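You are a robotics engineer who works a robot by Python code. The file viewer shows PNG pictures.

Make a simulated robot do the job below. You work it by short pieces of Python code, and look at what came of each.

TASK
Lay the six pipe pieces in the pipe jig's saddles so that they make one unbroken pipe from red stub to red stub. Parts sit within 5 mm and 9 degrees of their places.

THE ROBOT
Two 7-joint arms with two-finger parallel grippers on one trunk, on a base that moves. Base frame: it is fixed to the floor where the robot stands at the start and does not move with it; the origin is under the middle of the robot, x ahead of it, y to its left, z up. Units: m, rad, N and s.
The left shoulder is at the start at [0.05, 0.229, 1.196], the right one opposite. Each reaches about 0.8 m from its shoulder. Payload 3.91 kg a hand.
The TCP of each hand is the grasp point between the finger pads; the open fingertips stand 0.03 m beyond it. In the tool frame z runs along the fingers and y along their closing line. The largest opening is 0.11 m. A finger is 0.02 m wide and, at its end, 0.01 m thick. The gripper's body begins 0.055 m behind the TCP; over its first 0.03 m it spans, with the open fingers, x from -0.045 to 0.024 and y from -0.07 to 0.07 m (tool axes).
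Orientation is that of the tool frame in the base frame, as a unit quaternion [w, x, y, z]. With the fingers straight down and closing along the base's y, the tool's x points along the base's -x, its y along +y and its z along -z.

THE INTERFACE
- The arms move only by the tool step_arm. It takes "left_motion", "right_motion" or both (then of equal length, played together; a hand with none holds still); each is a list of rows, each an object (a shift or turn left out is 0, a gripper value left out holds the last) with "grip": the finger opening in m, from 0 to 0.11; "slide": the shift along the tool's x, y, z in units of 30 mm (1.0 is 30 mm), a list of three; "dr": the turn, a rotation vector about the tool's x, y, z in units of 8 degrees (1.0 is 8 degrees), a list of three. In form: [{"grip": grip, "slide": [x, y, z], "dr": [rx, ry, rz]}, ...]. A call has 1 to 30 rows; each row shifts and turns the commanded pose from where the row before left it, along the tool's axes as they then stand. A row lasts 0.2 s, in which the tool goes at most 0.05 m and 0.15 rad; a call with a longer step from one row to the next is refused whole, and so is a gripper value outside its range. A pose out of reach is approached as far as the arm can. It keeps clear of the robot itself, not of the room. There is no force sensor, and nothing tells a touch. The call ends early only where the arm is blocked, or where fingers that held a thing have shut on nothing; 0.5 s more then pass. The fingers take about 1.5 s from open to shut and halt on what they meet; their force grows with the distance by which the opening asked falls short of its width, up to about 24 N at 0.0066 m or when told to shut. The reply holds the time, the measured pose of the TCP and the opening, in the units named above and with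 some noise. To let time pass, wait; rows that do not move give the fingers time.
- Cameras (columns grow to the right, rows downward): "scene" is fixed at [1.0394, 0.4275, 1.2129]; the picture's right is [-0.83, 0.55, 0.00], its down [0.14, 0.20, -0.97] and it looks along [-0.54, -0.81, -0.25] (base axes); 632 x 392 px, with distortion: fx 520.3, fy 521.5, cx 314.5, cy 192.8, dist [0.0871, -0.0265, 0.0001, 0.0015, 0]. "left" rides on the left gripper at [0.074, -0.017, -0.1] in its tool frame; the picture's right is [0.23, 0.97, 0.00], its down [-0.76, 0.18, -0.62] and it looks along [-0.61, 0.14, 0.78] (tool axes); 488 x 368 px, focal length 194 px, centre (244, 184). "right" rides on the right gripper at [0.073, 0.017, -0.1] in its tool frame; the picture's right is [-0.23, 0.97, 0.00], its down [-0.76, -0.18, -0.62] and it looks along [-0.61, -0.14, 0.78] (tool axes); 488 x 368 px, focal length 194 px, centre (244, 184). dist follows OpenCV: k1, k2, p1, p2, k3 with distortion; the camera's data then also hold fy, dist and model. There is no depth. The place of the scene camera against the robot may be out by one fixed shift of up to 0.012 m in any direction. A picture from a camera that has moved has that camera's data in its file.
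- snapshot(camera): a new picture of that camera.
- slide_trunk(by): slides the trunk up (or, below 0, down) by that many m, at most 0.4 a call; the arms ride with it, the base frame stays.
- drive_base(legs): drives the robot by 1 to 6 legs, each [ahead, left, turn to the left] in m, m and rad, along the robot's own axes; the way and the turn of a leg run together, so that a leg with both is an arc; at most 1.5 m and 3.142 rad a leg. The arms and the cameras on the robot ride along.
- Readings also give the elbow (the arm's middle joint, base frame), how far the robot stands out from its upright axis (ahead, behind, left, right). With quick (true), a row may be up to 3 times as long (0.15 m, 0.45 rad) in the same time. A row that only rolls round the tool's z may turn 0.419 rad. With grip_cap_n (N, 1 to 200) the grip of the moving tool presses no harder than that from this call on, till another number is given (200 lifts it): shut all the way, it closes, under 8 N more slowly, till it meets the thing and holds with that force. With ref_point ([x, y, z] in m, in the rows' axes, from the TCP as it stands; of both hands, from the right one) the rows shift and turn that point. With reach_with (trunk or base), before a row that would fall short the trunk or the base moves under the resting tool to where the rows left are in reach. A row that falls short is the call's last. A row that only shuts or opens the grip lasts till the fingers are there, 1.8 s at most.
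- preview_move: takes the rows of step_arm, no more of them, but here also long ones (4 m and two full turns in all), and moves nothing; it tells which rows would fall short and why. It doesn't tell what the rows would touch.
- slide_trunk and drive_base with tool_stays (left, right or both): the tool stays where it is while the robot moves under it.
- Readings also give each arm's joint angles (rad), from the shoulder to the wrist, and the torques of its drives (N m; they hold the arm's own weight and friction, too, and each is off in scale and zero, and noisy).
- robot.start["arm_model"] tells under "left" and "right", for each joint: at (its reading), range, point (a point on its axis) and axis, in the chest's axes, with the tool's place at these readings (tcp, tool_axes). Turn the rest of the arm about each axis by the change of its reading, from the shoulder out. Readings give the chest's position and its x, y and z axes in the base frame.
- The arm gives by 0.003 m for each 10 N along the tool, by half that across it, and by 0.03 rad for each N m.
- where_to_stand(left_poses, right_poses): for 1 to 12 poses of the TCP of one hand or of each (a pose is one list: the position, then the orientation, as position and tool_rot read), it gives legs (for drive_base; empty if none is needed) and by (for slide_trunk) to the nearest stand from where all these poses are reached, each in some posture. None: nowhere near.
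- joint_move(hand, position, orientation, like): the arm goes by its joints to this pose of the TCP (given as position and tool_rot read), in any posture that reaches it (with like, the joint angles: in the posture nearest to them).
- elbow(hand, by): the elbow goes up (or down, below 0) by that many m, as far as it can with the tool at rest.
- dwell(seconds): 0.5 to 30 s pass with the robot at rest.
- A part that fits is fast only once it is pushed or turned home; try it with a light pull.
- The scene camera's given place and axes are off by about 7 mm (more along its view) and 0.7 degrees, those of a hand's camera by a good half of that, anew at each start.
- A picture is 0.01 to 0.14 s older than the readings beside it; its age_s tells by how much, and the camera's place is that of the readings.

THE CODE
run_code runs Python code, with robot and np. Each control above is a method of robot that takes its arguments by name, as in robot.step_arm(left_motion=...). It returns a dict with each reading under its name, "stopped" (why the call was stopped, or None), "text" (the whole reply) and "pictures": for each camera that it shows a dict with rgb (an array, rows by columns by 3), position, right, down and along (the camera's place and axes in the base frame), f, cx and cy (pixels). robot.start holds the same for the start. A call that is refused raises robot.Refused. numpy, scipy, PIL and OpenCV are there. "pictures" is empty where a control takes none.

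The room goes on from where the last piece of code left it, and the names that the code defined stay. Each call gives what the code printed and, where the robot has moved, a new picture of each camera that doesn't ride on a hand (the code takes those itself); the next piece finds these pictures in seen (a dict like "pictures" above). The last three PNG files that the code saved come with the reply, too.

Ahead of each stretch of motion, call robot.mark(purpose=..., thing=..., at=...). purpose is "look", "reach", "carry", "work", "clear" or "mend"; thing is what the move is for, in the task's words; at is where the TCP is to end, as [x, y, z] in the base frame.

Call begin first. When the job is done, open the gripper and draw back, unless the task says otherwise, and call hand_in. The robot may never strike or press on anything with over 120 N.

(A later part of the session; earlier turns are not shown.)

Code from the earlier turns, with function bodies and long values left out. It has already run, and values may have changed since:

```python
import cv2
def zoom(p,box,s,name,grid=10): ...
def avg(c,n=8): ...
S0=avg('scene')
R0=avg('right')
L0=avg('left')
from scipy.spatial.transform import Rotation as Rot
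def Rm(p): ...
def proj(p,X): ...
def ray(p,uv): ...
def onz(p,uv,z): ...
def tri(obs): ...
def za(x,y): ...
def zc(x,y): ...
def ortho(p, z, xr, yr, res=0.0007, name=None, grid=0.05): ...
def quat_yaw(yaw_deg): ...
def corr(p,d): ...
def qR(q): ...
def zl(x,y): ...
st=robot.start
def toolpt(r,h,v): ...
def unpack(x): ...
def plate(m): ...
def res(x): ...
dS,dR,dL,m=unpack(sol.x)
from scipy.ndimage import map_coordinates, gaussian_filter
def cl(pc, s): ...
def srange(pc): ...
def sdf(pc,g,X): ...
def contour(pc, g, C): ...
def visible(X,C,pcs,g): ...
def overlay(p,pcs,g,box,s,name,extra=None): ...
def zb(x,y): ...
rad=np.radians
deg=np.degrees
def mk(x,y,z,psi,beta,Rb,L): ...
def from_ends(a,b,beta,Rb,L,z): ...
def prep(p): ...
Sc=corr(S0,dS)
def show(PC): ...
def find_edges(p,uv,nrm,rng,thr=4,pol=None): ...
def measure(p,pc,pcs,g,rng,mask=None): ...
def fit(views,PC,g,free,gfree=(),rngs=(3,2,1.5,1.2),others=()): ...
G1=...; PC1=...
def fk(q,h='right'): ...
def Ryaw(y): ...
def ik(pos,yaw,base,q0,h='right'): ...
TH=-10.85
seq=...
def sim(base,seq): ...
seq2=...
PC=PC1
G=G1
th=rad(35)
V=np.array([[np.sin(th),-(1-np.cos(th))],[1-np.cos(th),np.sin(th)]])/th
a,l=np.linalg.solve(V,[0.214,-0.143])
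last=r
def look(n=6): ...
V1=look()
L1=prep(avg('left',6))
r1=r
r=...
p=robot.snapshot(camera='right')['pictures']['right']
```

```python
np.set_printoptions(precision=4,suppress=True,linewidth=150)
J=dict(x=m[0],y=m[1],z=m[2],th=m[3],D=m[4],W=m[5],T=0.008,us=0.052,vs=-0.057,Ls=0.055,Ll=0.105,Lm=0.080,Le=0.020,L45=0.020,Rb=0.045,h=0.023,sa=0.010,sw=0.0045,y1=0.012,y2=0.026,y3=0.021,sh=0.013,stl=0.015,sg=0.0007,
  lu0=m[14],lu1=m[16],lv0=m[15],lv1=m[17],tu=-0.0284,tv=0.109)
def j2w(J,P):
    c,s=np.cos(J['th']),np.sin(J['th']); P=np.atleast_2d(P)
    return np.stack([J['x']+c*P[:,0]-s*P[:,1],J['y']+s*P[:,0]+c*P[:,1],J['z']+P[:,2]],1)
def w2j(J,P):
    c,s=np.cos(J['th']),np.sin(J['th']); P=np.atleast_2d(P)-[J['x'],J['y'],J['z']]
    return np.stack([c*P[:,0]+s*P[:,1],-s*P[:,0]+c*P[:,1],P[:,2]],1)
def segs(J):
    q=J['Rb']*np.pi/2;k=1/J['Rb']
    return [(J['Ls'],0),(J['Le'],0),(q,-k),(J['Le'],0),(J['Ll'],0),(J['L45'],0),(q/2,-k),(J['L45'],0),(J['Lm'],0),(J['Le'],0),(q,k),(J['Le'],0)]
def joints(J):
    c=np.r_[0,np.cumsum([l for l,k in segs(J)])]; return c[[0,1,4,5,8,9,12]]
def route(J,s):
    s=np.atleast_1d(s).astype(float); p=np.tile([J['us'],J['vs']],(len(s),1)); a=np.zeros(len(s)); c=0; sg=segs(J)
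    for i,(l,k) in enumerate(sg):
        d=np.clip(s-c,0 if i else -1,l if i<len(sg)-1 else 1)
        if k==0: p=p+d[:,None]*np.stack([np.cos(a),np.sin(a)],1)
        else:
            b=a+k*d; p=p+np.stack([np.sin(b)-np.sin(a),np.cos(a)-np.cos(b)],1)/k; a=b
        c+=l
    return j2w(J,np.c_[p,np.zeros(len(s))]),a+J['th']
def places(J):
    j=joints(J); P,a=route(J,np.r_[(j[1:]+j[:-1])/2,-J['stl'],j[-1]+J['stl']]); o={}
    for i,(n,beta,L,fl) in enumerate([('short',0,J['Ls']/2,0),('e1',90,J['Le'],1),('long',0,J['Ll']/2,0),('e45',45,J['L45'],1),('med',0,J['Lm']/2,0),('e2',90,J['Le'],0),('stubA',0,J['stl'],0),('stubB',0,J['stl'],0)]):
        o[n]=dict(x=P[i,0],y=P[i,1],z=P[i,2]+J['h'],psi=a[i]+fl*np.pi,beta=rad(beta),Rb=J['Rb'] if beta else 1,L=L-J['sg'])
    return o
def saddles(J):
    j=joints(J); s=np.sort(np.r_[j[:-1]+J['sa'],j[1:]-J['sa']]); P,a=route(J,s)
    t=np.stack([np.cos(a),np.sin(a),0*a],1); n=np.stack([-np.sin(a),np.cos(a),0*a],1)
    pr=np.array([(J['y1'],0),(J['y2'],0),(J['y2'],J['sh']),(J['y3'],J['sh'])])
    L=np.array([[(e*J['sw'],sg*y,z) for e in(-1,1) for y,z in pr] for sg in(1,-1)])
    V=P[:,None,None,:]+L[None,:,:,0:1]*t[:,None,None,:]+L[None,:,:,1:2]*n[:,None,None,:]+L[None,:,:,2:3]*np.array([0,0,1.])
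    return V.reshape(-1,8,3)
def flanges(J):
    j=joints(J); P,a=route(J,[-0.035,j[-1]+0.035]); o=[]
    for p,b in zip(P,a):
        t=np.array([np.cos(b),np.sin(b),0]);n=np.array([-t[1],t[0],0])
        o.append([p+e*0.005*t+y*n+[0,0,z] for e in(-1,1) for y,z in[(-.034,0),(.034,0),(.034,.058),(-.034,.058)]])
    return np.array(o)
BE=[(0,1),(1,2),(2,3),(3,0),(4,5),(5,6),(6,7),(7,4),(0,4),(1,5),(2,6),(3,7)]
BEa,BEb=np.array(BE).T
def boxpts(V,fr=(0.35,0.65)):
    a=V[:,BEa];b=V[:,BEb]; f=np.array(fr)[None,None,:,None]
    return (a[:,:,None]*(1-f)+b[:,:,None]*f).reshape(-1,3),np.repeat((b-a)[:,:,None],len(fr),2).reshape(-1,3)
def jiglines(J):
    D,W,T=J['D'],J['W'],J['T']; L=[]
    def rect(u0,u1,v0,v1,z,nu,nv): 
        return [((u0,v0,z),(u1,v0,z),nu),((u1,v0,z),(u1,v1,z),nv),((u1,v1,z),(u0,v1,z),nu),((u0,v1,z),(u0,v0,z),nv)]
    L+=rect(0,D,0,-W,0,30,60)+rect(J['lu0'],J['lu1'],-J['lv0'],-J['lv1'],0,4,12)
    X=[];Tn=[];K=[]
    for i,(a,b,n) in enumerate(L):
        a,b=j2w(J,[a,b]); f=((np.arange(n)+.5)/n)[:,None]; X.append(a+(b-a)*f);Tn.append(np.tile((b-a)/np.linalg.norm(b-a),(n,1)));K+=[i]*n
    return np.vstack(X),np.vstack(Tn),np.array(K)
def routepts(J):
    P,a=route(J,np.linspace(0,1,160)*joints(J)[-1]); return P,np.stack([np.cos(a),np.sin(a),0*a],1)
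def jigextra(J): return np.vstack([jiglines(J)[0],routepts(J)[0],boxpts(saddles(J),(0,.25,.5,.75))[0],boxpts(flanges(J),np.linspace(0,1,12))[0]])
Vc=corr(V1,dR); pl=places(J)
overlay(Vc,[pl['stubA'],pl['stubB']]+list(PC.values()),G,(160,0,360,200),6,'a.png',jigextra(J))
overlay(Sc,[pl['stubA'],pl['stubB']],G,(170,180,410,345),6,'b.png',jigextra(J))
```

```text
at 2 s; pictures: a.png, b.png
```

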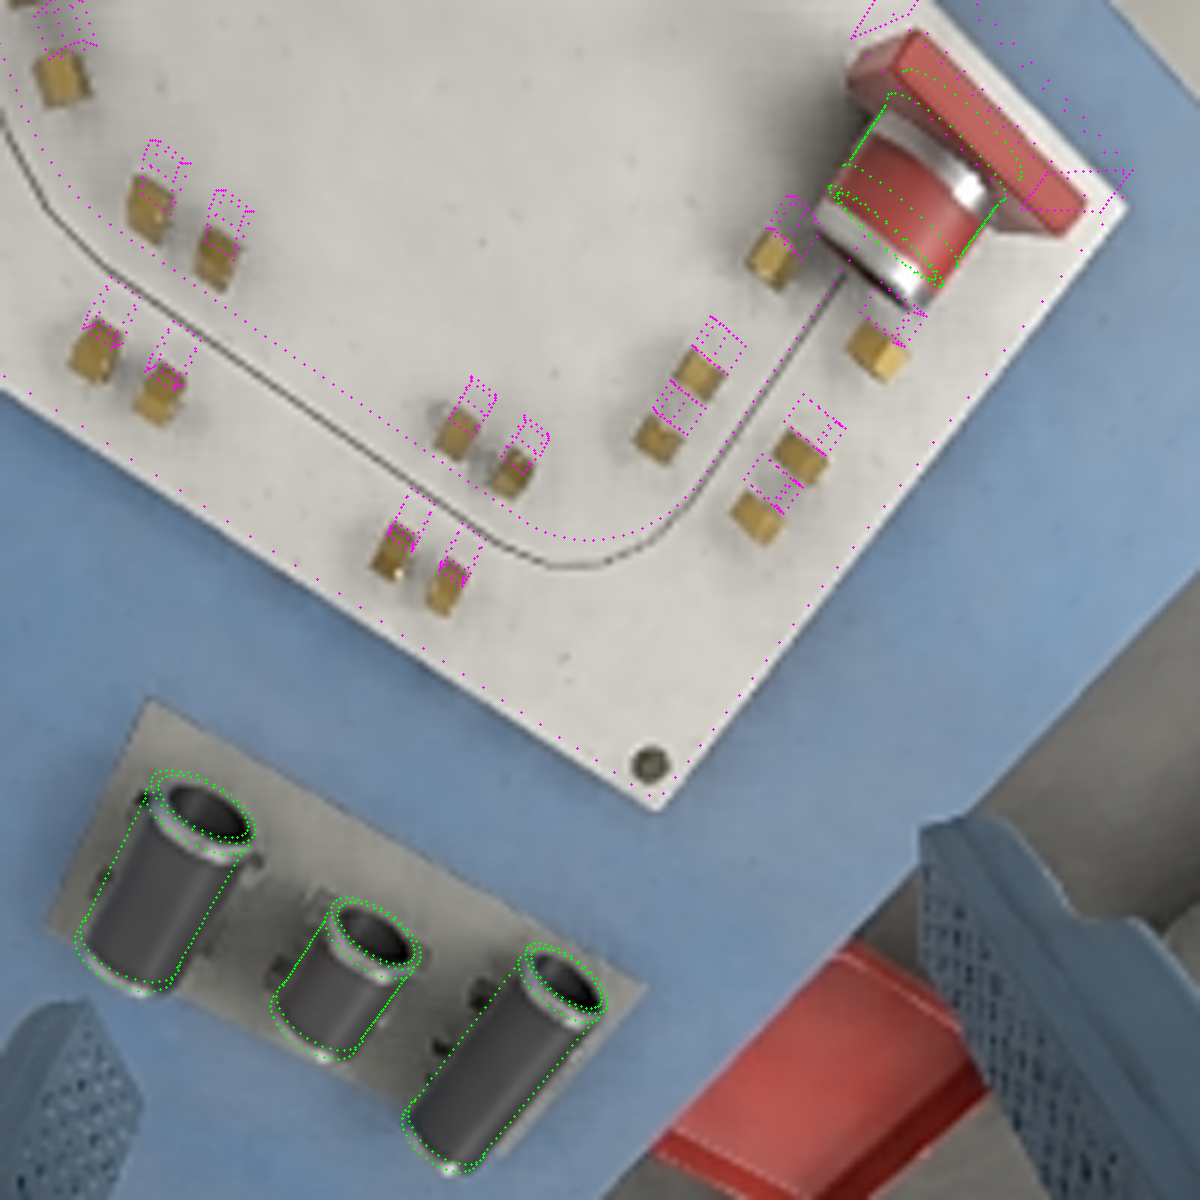

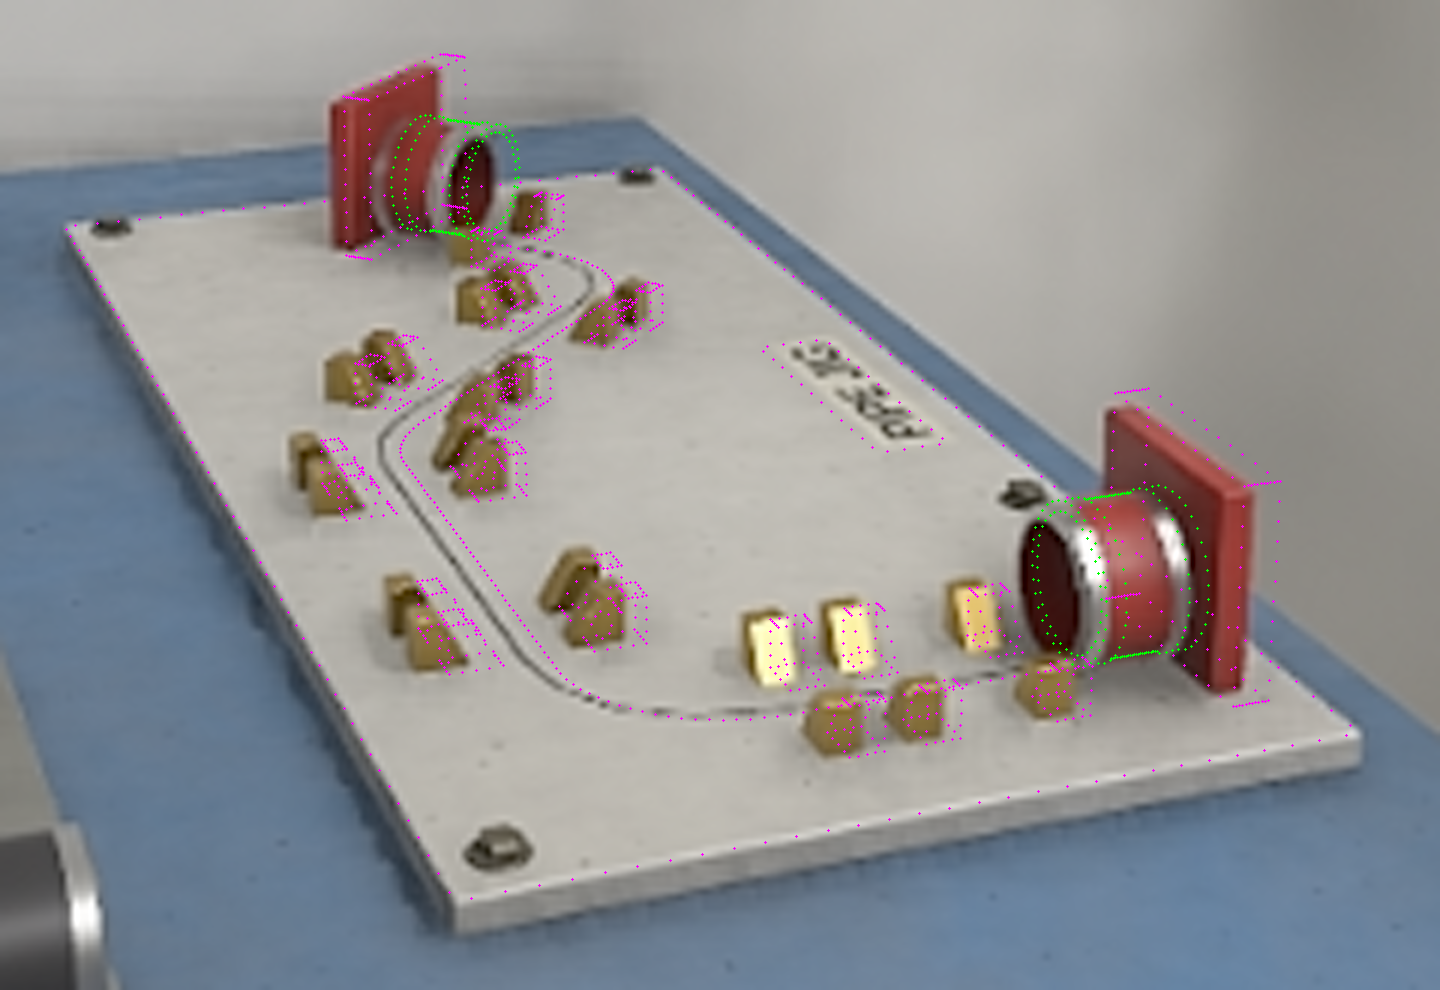

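```python
from scipy.spatial import ConvexHull
import time
def mount(h):
    s=1 if h=='R' else -1
    al=np.array([-0.6074,-0.1415*s,0.7817]);ri=np.array([-0.2269*s,0.9739,0]); M=Rm(dict(right=ri,down=np.cross(al,ri),along=al))
    return np.array([0.0735,0.0171*s,-0.1]),M
def toolpose(p,h='R'):
    t,M=mount(h); R=Rm(p).T@M; return p['position']-R@t,R
def box(x,y,z): return np.array([(a,b,c) for a in x for b in y for c in z],float)
def fingerboxes(o):
    B=[]
    for s in(1,-1):
        B+=[box((-.0105,.0105),(s*o/2,s*(o/2+.011)),(0,.031)),box((-.012,.012),(s*o/2,s*(o/2+.021)),(-.056,.004))]
    return B
def handmask(p,tp,R,o,hand=True,dil=3):
    H,W=p['rgb'].shape[:2]; mk_=np.zeros((H,W),np.uint8); B=fingerboxes(o)
    if not hand: B+=[box((-.046,.026),(-.072,.072),(-.2,-.054)),box((0,.11),(-.03,.06),(-.16,-.075))]
    for b in B: cv2.fillConvexPoly(mk_,cv2.convexHull(proj(p,tp+b@R.T).round().astype(np.int32)),1)
    if hand:
        P=np.array([(30,368),(78,290),(100,236),(150,236),(375,200),(410,200),(430,250),(470,368)])
        if p['cam']=='L': P=np.array([(0,368),(0,230),(45,190),(100,200),(410,243),(488,320),(488,368)])
        cv2.fillPoly(mk_,[P],1)
    return cv2.dilate(mk_,np.ones((2*dil+1,2*dil+1),np.uint8))==0
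ST={}
def grp(name,d):
    for k,v in d.items(): ST[name,k]=float(v)
def get(name): return {k:v for (n,k),v in ST.items() if n==name}
PRI={}
J.update(us=0.0585,y2=0.024,y3=0.020,sw=0.004,stl=0.0145)
grp('J',J);grp('G',G);grp('SH',dict(short=0.0268,long=0.0516,med=0.0392,e90=0.019,e45=0.019,Rb=0.045));grp('F',dict(hw=0.01,tz=0.03,o=0.0))
for k in J: PRI['J',k]=(J[k],0.02 if k in('x','y','z','th') else 0.003)
for k in G: PRI['G',k]=(G[k],0.0005)
for k,v in get('SH').items(): PRI['SH',k]=(v,0.002)
for k,v in get('F').items(): PRI['F',k]=(v,0.0007)
for c,d,sp,sr in (('S',dS,0.008,0.01),('R',dR,0.003,0.005),('L',dL,0.003,0.005)):
    for i in range(6): ST[c,i]=d[i]; PRI[c,i]=(0,sp if i<3 else sr)
    for k,v,s in(('f',0,0.2),('cx',-0.5,0.3),('cy',-0.5,0.3)): ST[c,k]=v;PRI[c,k]=(v,s)
TYPE={}
def addinst(name,typ,pc,tilt=0.002,sz=0.004):
    TYPE[name]=typ
    for k,s in(('x',.01),('y',.01),('z',sz),('psi',.1),('pitch',tilt),('roll',tilt)): ST[name,k]=float(pc.get(k,0)); PRI[name,k]=(ST[name,k],s)
def shape(t): return dict(beta=rad({'e90':90,'e45':45}.get(t,0)),Rb=ST['SH','Rb'] if t[0]=='e' else 1,L=ST['SH',t])
def inst(name): return dict({k:ST[name,k] for k in('x','y','z','psi','pitch','roll')},**shape(TYPE[name]))
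for n,pc in PC.items(): addinst(n,{'e1':'e90','e2':'e90'}.get(n,n),pc)
VW={}
def cam(name):
    p=VW[name];c=p['cam']
    if c!='S': p=corr(p,np.array([ST[name,i] for i in range(6)]))
    q=corr(p,np.array([ST[c,i] for i in range(6)])); q['f']+=ST[c,'f'];q['cx']+=ST[c,'cx'];q['cy']+=ST[c,'cy']
    if 'fy' in q: q['fy']+=ST[c,'f']
    return q
def tool_of(name): return toolpose(corr(VW[name],np.array([ST[name,i] for i in range(6)])),VW[name]['cam'])
SPOS,SROT=0.0005,0.001
def addview(name,p,c,insts,o=0.11,hv=None):
    p['cam']=c;p['insts']=list(insts);VW[name]=p
    if c!='S':
        for i in range(6): ST[name,i]=0.;PRI[name,i]=(0,SPOS if i<3 else SROT)
        p['mask']=handmask(cam(name),*toolpose(p,c),o)
    elif hv: p['mask']=handmask(cam(name),*tool_of(hv),o,False)
    else: p['mask']=np.ones(p['rgb'].shape[:2],bool)
NOW=list(PC)
addview('S0',S0,'S',NOW);addview('R0',R0,'R',NOW);addview('L0',L0,'L',NOW);addview('V1',V1,'R',NOW);addview('L1',L1,'L',NOW)
def hullvis(X,C,Vs,eps=0.0003):
    v=np.ones(len(X),bool); d=C-X
    for V in Vs:
        E=ConvexHull(V).equations; a=X@E[:,:3].T+E[:,3]+eps; b=d@E[:,:3].T; t=-a/np.where(abs(b)<1e-12,1e-12,b)
        lo=np.maximum(np.where(b<0,t,-9).max(1),0); hi=np.minimum(np.where(b>=0,t,9).min(1),1); v&=~(lo<hi)
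    return v
def geom(key,C):
    if key in TYPE: return contour(inst(key),get('G'),C)[0]
    J=get('J')
    if key=='lines': return jiglines(J)[0]
    if key=='route': return routepts(J)[0]
    if key=='sad': return boxpts(saddles(J))[0]
    return contour(places(J)[key],get('G'),C)[0]
def inmask(p,X):
    uv=proj(p,X);H,W=p['mask'].shape
    ok=((X-p['position'])@p['along']>0.02)&(uv[:,0]>4)&(uv[:,0]<W-5)&(uv[:,1]>4)&(uv[:,1]<H-5)
    return ok&p['mask'][np.clip(uv[:,1],0,H-1).round().astype(int),np.clip(uv[:,0],0,W-1).round().astype(int)]
def normals(p,X,T):
    uv=proj(p,X); t=proj(p,X+1e-4*T/np.linalg.norm(T,axis=1)[:,None])-uv; t/=np.linalg.norm(t,axis=1)[:,None]+1e-12; return np.clip(uv,-50,2000),np.stack([-t[:,1],t[:,0]],1)
def meas_view(name,rng):
    p=cam(name);C=p['position'];J=get('J');g=get('G');pl=places(J)
    pcs={n:inst(n) for n in p['insts']}; pcs['stubA']=pl['stubA'];pcs['stubB']=pl['stubB']; allp=list(pcs.values())
    SV=saddles(J);FV=flanges(J);out=[]
    gb=dict(g,r=g['r']+0.002,R=g['R']+0.002,ri=0)
    def free(X,ok,g_,eps):
        i=np.where(ok)[0]
        if len(i): ok[i]=visible(X[i],C,allp,g_)&hullvis(X[i],C,SV,eps)&hullvis(X[i],C,FV,-0.002)
        return ok
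    X,T,K=jiglines(J); ok=free(X,inmask(p,X),gb,-0.002); uv,n=normals(p,X,T)
    cen=np.where((K<4)[:,None],X[K<4].mean(0),X[K>=4].mean(0)); pol=np.sign(((proj(p,X+(cen-X)*1e-3)-uv)*n).sum(1))
    off,k2,b=find_edges(p,uv,n,rng,pol=pol,thr=5); ok&=k2; out.append(('lines',np.where(ok)[0],(uv+n*off[:,None])[ok],n[ok],np.clip(b[ok]/20,0.2,1)*0.7))
    X,T=routepts(J); ok=free(X,inmask(p,X),gb,-0.002); uv,n=normals(p,X,T)
    ts=np.arange(-rng-2,rng+2.01,0.125);tan=np.stack([-n[:,1],n[:,0]],1)
    prof=np.mean([map_coordinates(p['sp'][1],np.moveaxis((uv[:,None]+n[:,None]*ts[None,:,None]+o*tan[:,None])[...,::-1],-1,0),order=3,prefilter=False,mode='nearest') for o in(-1,0,1)],0)
    rd=np.minimum(prof[:,32:],prof[:,:-32])*0.5+0.25*(prof[:,32:]+prof[:,:-32])-(prof[:,16:-16]+prof[:,12:-20]+prof[:,20:-12])/3; i=rd.argmax(1); b=rd.max(1); ok&=(b>10)&(i>0)&(i<rd.shape[1]-1)
    out.append(('route',np.where(ok)[0],(uv+n*ts[16:-16][i][:,None])[ok],n[ok],np.clip(b[ok]/30,0.2,1)))
    X,T=boxpts(SV); ok=free(X,inmask(p,X),gb,0.0002); uv,n=normals(p,X,T); pol=np.zeros(len(X))
    for j,V in enumerate(SV):
        sl=slice(24*j,24*j+24)
        if not ok[sl].any(): continue
        d=((proj(p,V)[None]-uv[sl,None])*n[sl,None]).sum(2); pol[sl]=(d.max(1)<0.05)*1.-(d.min(1)>-0.05)*1.
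    ok&=pol!=0
    if 'blue' not in p: VW[name]['blue']=p['blue']=dict(rgb=p['rgb'],sp=[p['sp'][2]]*3)
    off,k2,b=find_edges(p['blue'],uv,n,rng,pol=pol,thr=20); ok&=k2; out.append(('sad',np.where(ok)[0],(uv+n*off[:,None])[ok],n[ok],np.clip(b[ok]/50,0.2,1)*0.6))
    for k,pc in pcs.items():
        X=contour(pc,g,C)[0]; im=inmask(p,X)
        if im.sum()<5: continue
        near=[q for q in allp if np.hypot(q['x']-pc['x'],q['y']-pc['y'])<0.25]
        i,uv,n,w=measure(p,pc,near,g,rng,p['mask'])
        if not len(i): continue
        ok=im[i]&hullvis(X[i],C,SV,-0.001)&hullvis(X[i],C,FV,-0.001); out.append((k,i[ok],uv[ok],n[ok],w[ok]*0.7))
    return [o for o in out if len(o[1])]
FO=[('R',(1,-1),(173.7,165.7),0.11),('R',(-1,-1),(183.4,183.5),0.11),('R',(1,1),(312.7,137.3),0.11),('R',(-1,1),(312.8,159.8),0.11)]
SO=[('R0',(0,-.06),(371.4,78.6)),('R0',(0,.06),(413.9,81.5))]
def extra_res():
    r=[]
    for c,(sx,sy),uv,o in FO:
        t,R=tool_of('R0'); r+=list((proj(cam('R0'),t+R@[sx*ST['F','hw'],sy*(o/2+ST['F','o']),ST['F','tz']])[0]-uv)/0.5)
    for v,(x,y),uv in SO:
        t,R=tool_of(v); r+=list((proj(cam('S0'),t+R@[x,y,ST['F','tz']])[0]-uv)/0.5)
    return np.array(r)
MEAS={}
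SIG=0.45
def ba(views,groups,rngs,its=2,remeas=None,verbose=True,fixed=()):
    keys=[k for k in ST if k[0] in groups and k not in fixed]; mu=np.array([PRI[k][0] for k in keys]); sg=np.array([PRI[k][1] for k in keys])
    for rng in rngs:
        for v in views:
            if remeas is None or v in remeas or v not in MEAS: MEAS[v]=meas_view(v,rng)
        for it in range(its):
            x=np.array([ST[k] for k in keys]); A=np.diag(1/sg**2); b=-(x-mu)/sg**2; stats={}
            gc={}
            for v in views:
                p=cam(v);C=p['position'];M=MEAS[v]
                if not M: continue
                Xs=[geom(k,C)[i] for k,i,_,_,_ in M]; uv=np.vstack([q[2] for q in M]);n=np.vstack([q[3] for q in M]);w=np.concatenate([q[4] for q in M]);X0=np.vstack(Xs)
                r0=((proj(p,X0)-uv)*n).sum(1); cols=[];Jm=[]
                for j,k in enumerate(keys):
                    gname=k[0]; e=1e-3 if k[1] in('f','cx','cy') else 1e-6
                    if gname in(v,p['cam']):
                        ST[k]+=e; r=((proj(cam(v),X0)-uv)*n).sum(1); ST[k]-=e
                    else:
                        aff=[(gname=='J' and q[0] not in TYPE) or (gname=='G' and (q[0] in TYPE or q[0][:4]=='stub')) or (gname=='SH' and q[0] in TYPE and k[1] in('Rb',TYPE[q[0]])) or gname==q[0] for q in M]
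                        if not any(aff): continue
                        ST[k]+=e; Xn=[]
                        for a,q,X in zip(aff,M,Xs):
                            if not a: Xn.append(X)
                            elif q[0] in('lines','route','sad'):
                                if (k,q[0]) not in gc: gc[k,q[0]]=geom(q[0],C)
                                Xn.append(gc[k,q[0]][q[1]])
                            else: Xn.append(geom(q[0],C)[q[1]])
                        ST[k]-=e; r=((proj(p,np.vstack(Xn))-uv)*n).sum(1)
                    cols.append(j);Jm.append((r-r0)/e)
                stats[v]=(len(r0),round(float(np.median(abs(r0))),2))
                if not cols: continue
                Jm=np.array(Jm).T; W=(w/SIG)**2/(1+(r0/(0.35*rng))**2)
                A[np.ix_(cols,cols)]+=Jm.T@(Jm*W[:,None]); b[cols]-=Jm.T@(W*r0)
            r0=extra_res();cols=[];Jm=[]
            for j,k in enumerate(keys):
                if k[0] in('R','S','F') or k[0] in [s[0] for s in SO]:
                    ST[k]+=1e-6;Jm.append((extra_res()-r0)/1e-6);ST[k]-=1e-6;cols.append(j)
            if cols: Jm=np.array(Jm).T;A[np.ix_(cols,cols)]+=Jm.T@Jm;b[cols]-=Jm.T@r0
            dx=np.linalg.solve(A,b)
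            for k,d in zip(keys,dx): ST[k]+=float(d)
    global SD; SD=dict(zip(keys,np.sqrt(np.diag(np.linalg.inv(A)))))
    if verbose: print(stats)
def pr(*names):
    for n in names: print(n,' '.join('%s=%.2f'%(k,deg(v) if k in('th','psi','pitch','roll') else v if k in('f','cx','cy') else v*1000)+('(%.1f)'%(SD[n,k]*(57.3 if k in('th','psi','pitch','roll') else 1 if k in('f','cx','cy') else 1000)) if (n,k) in SD else '') for k,v in get(n).items()))
def ov(v,box_,s,name,jig=True):
    J=get('J');pl=places(J);overlay(cam(v),[pl['stubA'],pl['stubB']]+[inst(n) for n in VW[v]['insts']],get('G'),box_,s,name,jigextra(J) if jig else None)
t0=time.time()
ba(list(VW),['S','R','L','J','F']+list(VW)+list(TYPE),(4,3),fixed=[('J',k) for k in('y1','y2','y3','sh','sw','sg')])
ba(list(VW),['S','R','L','J','F','G','SH']+list(VW)+list(TYPE),(2,1.5))
print(time.time()-t0);pr('S','R','L','J','F','G','SH','R0','V1','L0','L1',*TYPE);print(extra_res())
ov('V1',(160,0,360,200),6,'a.png');ov('S0',(170,180,410,345),6,'b.png')
```

```text
{'S0': (1364, 0.23), 'R0': (538, 0.22), 'L0': (259, 0.25), 'V1': (1069, 0.26), 'L1': (356, 0.31)}
{'S0': (1398, 0.17), 'R0': (527, 0.12), 'L0': (250, 0.14), 'V1': (1102, 0.16), 'L1': (359, 0.19)}
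8.260233640670776
S 0=-0.31(1.5) 1=1.44(1.0) 2=-7.29(1.8) 3=-3.94(0.8) 4=11.72(1.7) 5=-22.42(0.9) f=-0.01(0.2) cx=-0.49(0.3) cy=-0.50(0.3)
R 0=0.32(0.4) 1=-3.65(0.5) 2=-8.70(1.0) 3=9.20(1.7) 4=2.88(1.8) 5=-2.53(1.4) f=-0.05(0.2) cx=-0.69(0.2) cy=-0.63(0.3)
L 0=-3.52(1.1) 1=-1.62(1.3) 2=2.47(1.2) 3=-6.27(2.2) 4=9.50(2.0) 5=-2.98(1.8) f=-0.00(0.2) cx=-0.50(0.3) cy=-0.56(0.3)
J x=545.90(0.7) y=-73.59(0.7) z=871.57(0.9) th=-10.94(0.1) D=228.18(0.5) W=516.75(1.2) T=8.00(3.0) us=57.26(0.3) vs=-60.50(0.2) Ls=56.39(0.3) Ll=106.04(0.3) Lm=81.14(0.3) Le=16.75(0.4) L45=17.98(0.2) Rb=49.24(0.4) h=20.83(0.2) sa=10.76(0.1) sw=4.67(0.1) y1=13.12(0.2) y2=27.47(0.1) y3=20.83(0.3) sh=13.67(0.2) stl=15.58(0.2) sg=0.87(0.2) lu0=13.30(0.4) lu1=36.43(0.4) lv0=210.07(0.8) lv1=309.31(0.9) tu=-28.40(3.0) tv=109.00(3.0)
F hw=9.76(0.2) tz=29.73(0.6) o=0.50(0.3)
G r=20.12(0.1) R=20.74(0.1) w=5.84(0.1) ri=17.66(0.1)
SH short=27.09(0.1) long=51.98(0.2) med=39.53(0.2) e90=18.73(0.6) e45=19.08(0.8) Rb=45.84(0.7)
R0 0=0.30(0.5) 1=0.22(0.4) 2=0.25(0.4) 3=-0.38(0.9) 4=0.25(0.9) 5=-0.21(0.8)
V1 0=0.07(0.4) 1=-0.29(0.4) 2=-0.65(0.5) 3=0.77(0.9) 4=0.09(0.9) 5=0.30(0.8)
L0 0=0.12(0.5) 1=0.23(0.5) 2=-0.12(0.5) 3=-0.48(0.9) 4=-0.09(0.9) 5=-0.34(0.9)
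L1 0=-0.22(0.5) 1=-0.28(0.5) 2=0.19(0.5) 3=0.23(0.9) 4=0.47(0.9) 5=0.23(0.9)
long x=899.28(1.0) y=-132.01(0.9) z=885.97(0.9) psi=-10.71(0.2) pitch=-0.02(0.1) roll=-0.00(0.1)
short x=884.21(1.0) y=-210.21(0.9) z=885.38(1.0) psi=-9.68(0.4) pitch=-0.02(0.1) roll=0.00(0.1)
med x=868.91(1.0) y=-288.55(0.9) z=886.11(1.0) psi=-10.79(0.4) pitch=-0.01(0.1) roll=0.00(0.1)
e1 x=838.26(1.0) y=-449.26(1.1) z=881.65(1.0) psi=-113.63(0.3) pitch=0.04(0.1) roll=0.02(0.1)
e2 x=849.48(1.2) y=-619.46(1.5) z=881.96(1.0) psi=-82.99(0.2) pitch=0.03(0.1) roll=0.03(0.1)
e45 x=728.27(1.2) y=-645.45(1.6) z=882.47(1.0) psi=-116.09(0.5) pitch=0.02(0.1) roll=0.01(0.1)
[-0.0335 -0.1726  0.054   0.7704 -0.3991  0.0279 -0.1475 -0.5862 -0.0111  0.1872 -0.1068  0.0566]
at 2 s; pictures: a.png, b.png
```

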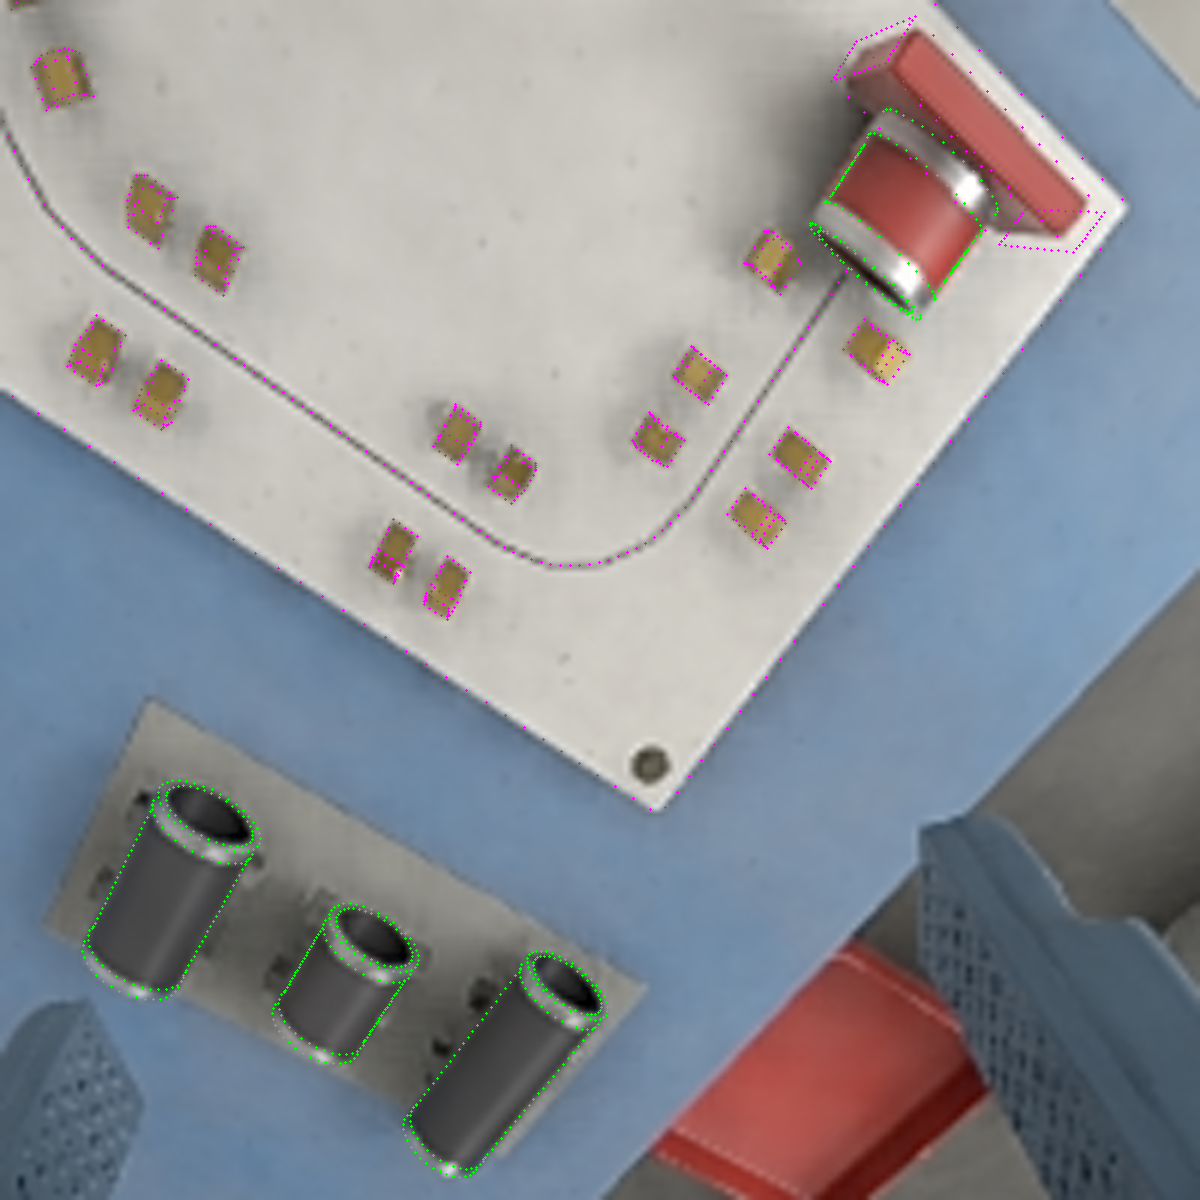

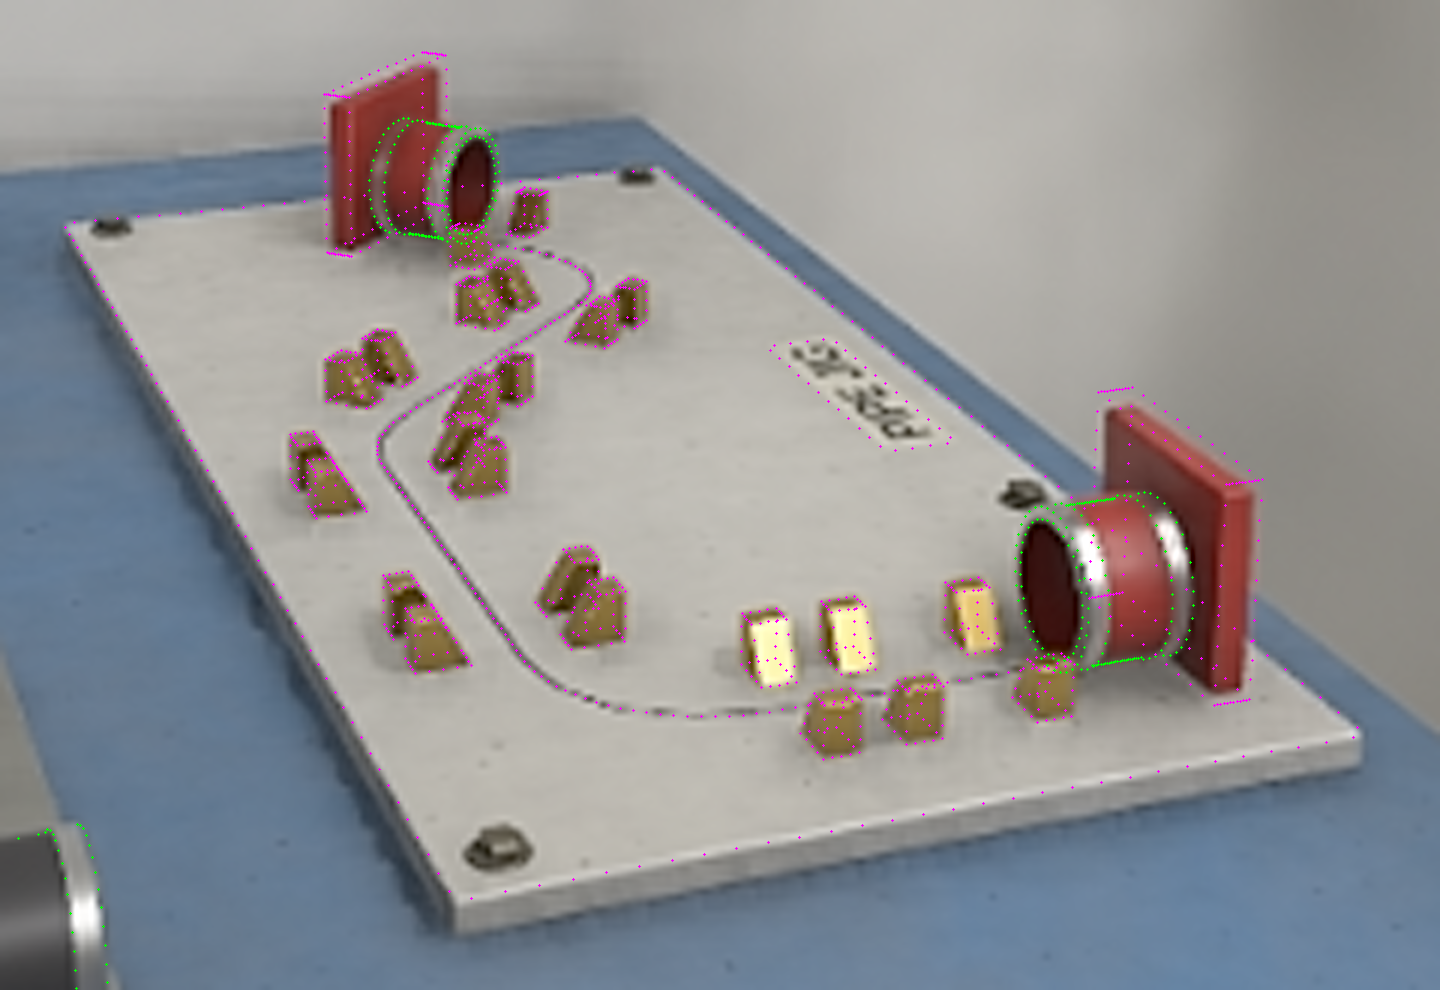

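```python
t,R=tool_of('V1'); CMD=[t.copy(),Rot.from_matrix(R)]
def yawof(R): x=R.apply([-1,0,0]); return deg(np.arctan2(x[1],x[0]))
YAW=[yawof(CMD[1])]
print(t,YAW,(CMD[1]*Ryaw(YAW[0]).inv()).as_rotvec())
def plan(wps,grip=None,vmax=0.042,rmax=0.14,blend=0.03,grip_from=0.0,tilt=None,ramp=2.0):
    # wps: list of (pos,yaw); returns rows, final pose
    Pn=np.array([np.r_[CMD[0],rad(YAW[0])]]+[np.r_[p,rad(y)] for p,y in wps])
    D=[Pn[0]]
    for i in range(1,len(Pn)-1):
        a,b,c=Pn[i-1:i+2]; fa=min(0.5,blend/np.linalg.norm((a-b)[:3])); fc=min(0.5,blend/np.linalg.norm((c-b)[:3]))
        for s in np.linspace(0,1,12): D.append((1-s)**2*(b+(a-b)*fa)+2*s*(1-s)*b+s*s*(b+(c-b)*fc))
    D=np.array(D+[Pn[-1]]); d=np.diff(D,axis=0)
    c=np.r_[0,np.cumsum(np.maximum(np.linalg.norm(d[:,:3],axis=1)/vmax,abs(d[:,3])/rmax)+1e-9)]
    n=1
    while True:
        k=np.arange(n)+0.5; v=np.minimum(1,np.minimum(k,n-k)/ramp+0.1)
        if v.sum()>=c[-1]: break
        n+=1
    s=np.cumsum(v)/v.sum(); Q=np.stack([np.interp(s*c[-1],c,D[:,j]) for j in range(4)],1)
    t0=(CMD[1]*Ryaw(YAW[0]).inv()).as_rotvec(); t1=np.zeros(3) if tilt is None else np.array(tilt)
    p,R=CMD; rows=[]
    for q,f in zip(Q,s):
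        R2=Rot.from_rotvec(t0+(t1-t0)*f)*Ryaw(deg(q[3]))
        row=dict(slide=[float(x) for x in R.inv().apply(q[:3]-p)/0.03],dr=[float(x) for x in (R.inv()*R2).as_rotvec()/rad(8)])
        if grip is not None and f>=grip_from: row['grip']=grip
        rows.append(row); p,R=q[:3],R2
    return rows,(p,R,deg(Q[-1,3]))
def status(r):
    R=qR(r['right_tool_rot'])
    print('t',r['t'],'stopped',r['stopped'],'pos',r['right_position'],'err mm',((np.array(r['right_position'])-CMD[0])*1000).round(1),'rot err deg',deg((R*CMD[1].inv()).as_rotvec()).round(2),'open',r['right_opening'])
    e=np.array(r['right_elbow']);print(' q',r['right_joint angles'],'tau',r['right_joint torques'],'elbow',e,'v %.2f'%(e[:2]@[0.19,0.982]),'chest',r['chest position'])
def run(pl,**kw):
    global last
    rows,(p,R,y)=pl
    r=robot.step_arm(right_motion=rows,**kw); last=r; CMD[0],CMD[1],YAW[0]=p,R,y; status(r)
    if r['stopped']: print(r['text'])
    return r
def prev(pl): print(len(pl[0]),robot.preview_move(right_motion=pl[0])['text'])
def xyz(pc): return np.array([pc['x'],pc['y'],pc['z']])
Z=np.array([0,0,1.])
pl_=plan([(xyz(inst('short'))+Z*0.075,-10.8)],grip=0.062); prev(pl_)
```

```text
[ 0.6905 -0.2176  1.2032] [np.float64(35.04485453814316)] [-0.0002  0.0016 -0.    ]
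9 every row is in reach
at 2 s; pictures: scene
```

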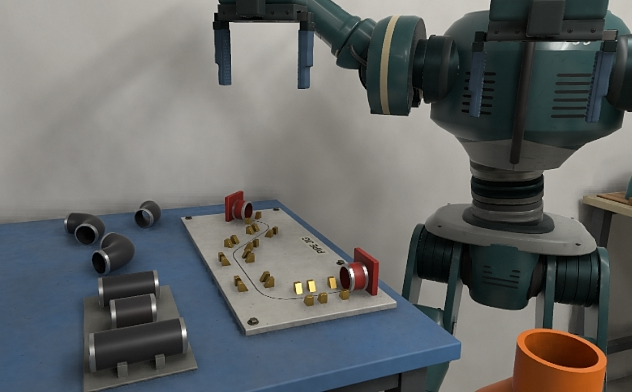

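```python
def prevlong(wps):
    p,y=CMD[0],YAW[0];rows=[]
    for q,y2 in wps:
        n=int(np.ceil(abs(y2-y)/170+1e-6))
        for a in range(n):
            rows.append(dict(slide=[float(x) for x in Ryaw(y+(y2-y)*a/n).inv().apply((np.array(q)-p)/n)/0.03],dr=[0,0,float(-(y2-y)/n/8)]))
        p,y=np.array(q),y2
    print(len(rows),robot.preview_move(right_motion=rows)['text'])
prevlong([(p,th+TH) for n,p,th in seq])
tg=xyz(inst('short'))
robot.mark(purpose='reach',thing='short straight pipe piece',at=[float(x) for x in tg+Z*0.021])
run(plan([(tg+Z*0.10,-10.8),(tg+Z*0.07,-10.8)],grip=0.062,blend=0.06))
def shots(name,insts):
    p=look(); addview(name,p,'R',insts,last['right_opening']); addview('S'+name,prep(avg('scene',6)),'S',insts,last['right_opening'],name)
    p['cmd']=(CMD[0].copy(),CMD[1]); p['r']={k:v for k,v in last.items() if k!='pictures'}
    t,R=toolpose(p); print('cam-derived tool err',((t-CMD[0])*1000).round(1),deg((Rot.from_matrix(R)*CMD[1].inv()).as_rotvec()).round(2))
shots('V2',NOW)
ov('V2',(0,0,488,280),3,'a.png');ov('SV2',(50,130,250,392),4,'b.png',False)
```

```text
13 right hand would fall short: row 5 (row 5: joint 1, 2 at its end (1 is at the shoulder); short by 0.028 m and 0.105 rad; another posture of the arm reaches the last pose; with reach_with the robot looks for a place from which the rows are in reach)
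t 4.7 stopped None pos [0.8848, -0.2102, 0.9532] err mm [ 0.6  0.  -2.2] rot err deg [-0.1   0.12 -0.22] open 0.0624
 q [-1.031, 2.334, 0.394, 1.309, -0.922, 1.011, -2.255] tau [11.98, 4.57, 4.23, -1.85, -0.12, -0.04, 0.01] elbow [ 0.6768 -0.3644  1.2941] v -0.23 chest [0.215, -0.1401, 1.1959]
cam-derived tool err [ 0.4 -0.6 -2.9] [-0.27  0.4  -0.25]
at 5 s; pictures: scene, a.png, b.png
```

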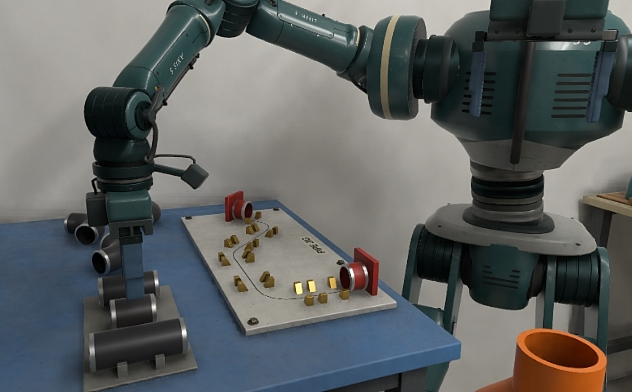

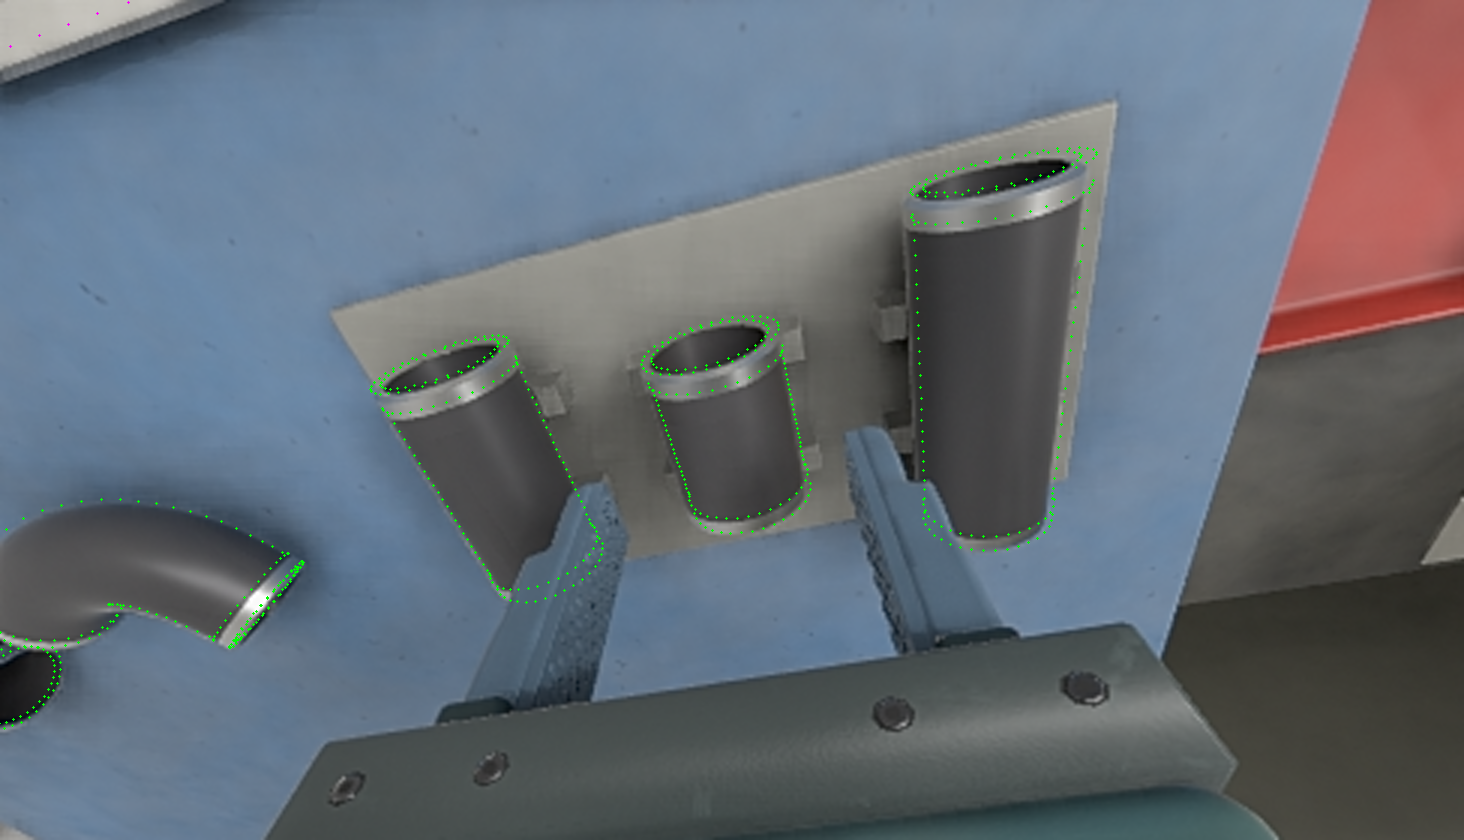

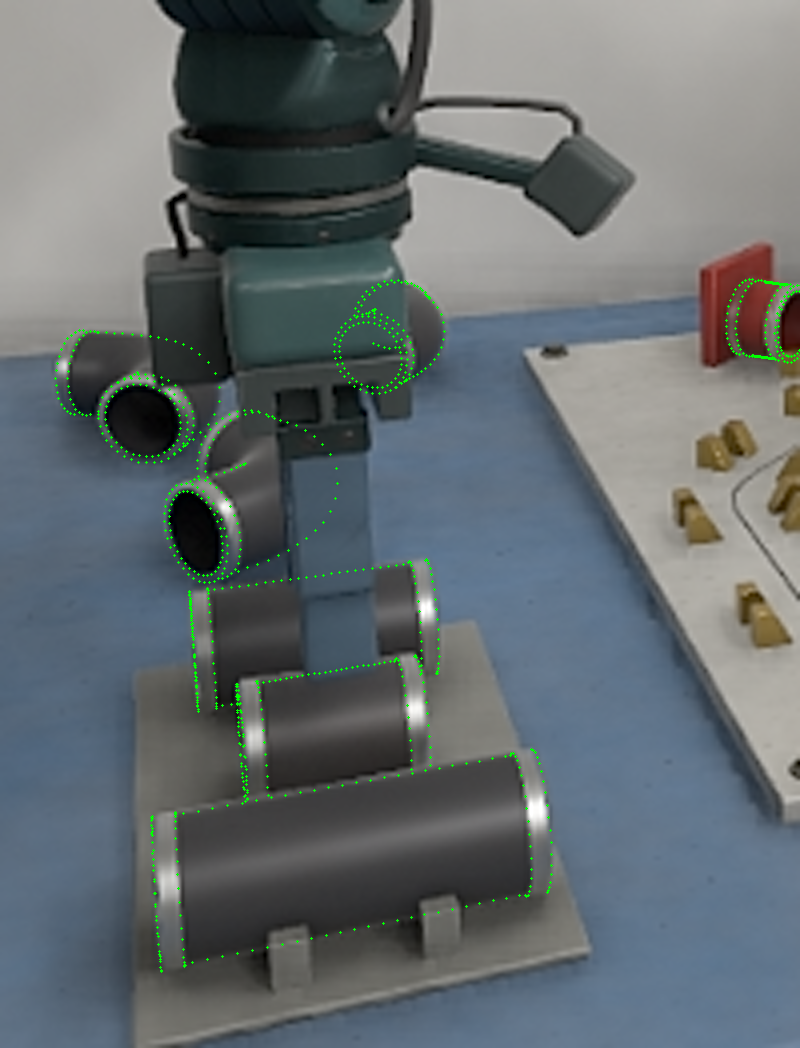

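```python
BV=['S0','R0','L0','V1','L1','V2']
SROT=0.0015
ALL=lambda:['S','R','L','J','F','G','SH']+BV+list(TYPE)
ba(BV,ALL(),(4,3),remeas=['V2'])
ba(BV,ALL(),(2,1.5,1.2))
pr('S','R','J','F','G','SH','R0','V1','V2',*TYPE);print(extra_res())
def fingerpts(v,o):
    t,R=tool_of(v);X=[]
    for s in(1,-1):
        V=np.array([[(x,s*y,z) for x in(-.01,.01) for y,z in[(o/2,0),(o/2+.01,0),(o/2+.01,.03),(o/2,.03)]]])
        X.append(boxpts(V,np.linspace(0,1,8))[0]@R.T+t)
    return np.vstack(X)
ov('V2',(90,20,400,230),4,'a.png')
overlay(cam('SV2'),[],G,(95,250,175,330),10,'b.png',fingerpts('V2',0.0624))
print(tool_of('V2')[0]-CMD[0])
```

```text
{'S0': (1398, 0.18), 'R0': (527, 0.12), 'L0': (250, 0.14), 'V1': (1102, 0.15), 'L1': (359, 0.19), 'V2': (431, 0.17)}
{'S0': (1365, 0.17), 'R0': (520, 0.13), 'L0': (251, 0.15), 'V1': (1100, 0.15), 'L1': (358, 0.19), 'V2': (456, 0.16)}
S 0=-0.65(1.2) 1=0.66(0.9) 2=-9.34(1.2) 3=-4.87(0.8) 4=11.39(1.5) 5=-20.90(0.8) f=-0.02(0.2) cx=-0.50(0.3) cy=-0.50(0.3)
R 0=0.93(0.3) 1=-3.55(0.5) 2=-9.87(0.8) 3=8.95(1.5) 4=-0.56(1.3) 5=-2.74(1.3) f=0.04(0.2) cx=-0.65(0.2) cy=-0.60(0.2)
J x=546.10(0.6) y=-74.32(0.5) z=870.86(0.8) th=-10.96(0.1) D=228.80(0.3) W=518.28(1.0) T=8.00(3.0) us=57.32(0.3) vs=-60.63(0.2) Ls=56.48(0.3) Ll=106.43(0.3) Lm=81.31(0.3) Le=16.72(0.4) L45=17.91(0.2) Rb=49.51(0.4) h=20.89(0.2) sa=10.76(0.1) sw=4.70(0.1) y1=13.17(0.2) y2=27.57(0.1) y3=20.89(0.3) sh=13.75(0.2) stl=15.72(0.2) sg=0.80(0.2) lu0=13.26(0.4) lu1=36.53(0.4) lv0=210.23(0.8) lv1=309.88(0.9) tu=-28.40(3.0) tv=109.00(3.0)
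F hw=9.82(0.2) tz=29.70(0.6) o=0.87(0.3)
G r=20.33(0.1) R=20.85(0.1) w=6.07(0.1) ri=17.66(0.1)
SH short=27.35(0.1) long=52.40(0.1) med=39.92(0.1) e90=18.94(0.6) e45=18.80(0.8) Rb=46.12(0.6)
R0 0=0.27(0.5) 1=0.19(0.4) 2=0.27(0.4) 3=-0.27(0.8) 4=0.30(0.9) 5=-0.04(0.8)
V1 0=-0.14(0.4) 1=-0.25(0.4) 2=-0.39(0.4) 3=0.70(0.8) 4=0.23(0.8) 5=-0.62(0.7)
V2 0=0.06(0.4) 1=-0.07(0.4) 2=-0.38(0.4) 3=-0.01(0.9) 4=-0.47(0.8) 5=0.74(0.8)
long x=900.37(0.6) y=-133.31(0.5) z=885.46(0.9) psi=-10.76(0.1) pitch=0.01(0.1) roll=0.00(0.1)
short x=885.22(0.6) y=-211.65(0.5) z=884.95(0.9) psi=-10.49(0.3) pitch=0.03(0.1) roll=0.00(0.1)
med x=870.00(0.6) y=-290.05(0.5) z=885.61(0.9) psi=-10.91(0.2) pitch=0.02(0.1) roll=0.00(0.1)
e1 x=839.22(0.7) y=-451.55(0.7) z=881.32(0.9) psi=-113.59(0.2) pitch=0.04(0.1) roll=0.02(0.1)
e2 x=850.43(0.8) y=-622.70(0.9) z=881.60(0.9) psi=-83.00(0.2) pitch=0.02(0.1) roll=0.02(0.1)
e45 x=728.95(0.9) y=-648.70(1.2) z=881.91(0.9) psi=-116.22(0.5) pitch=0.01(0.1) roll=0.00(0.1)
[ 0.1221 -0.0834  0.242   0.7866 -0.4636  0.0409 -0.0927 -0.5608  0.093   0.2248 -0.154   0.0511]
[ 0.0001 -0.0005 -0.0027]
at 5 s; pictures: a.png, b.png
```

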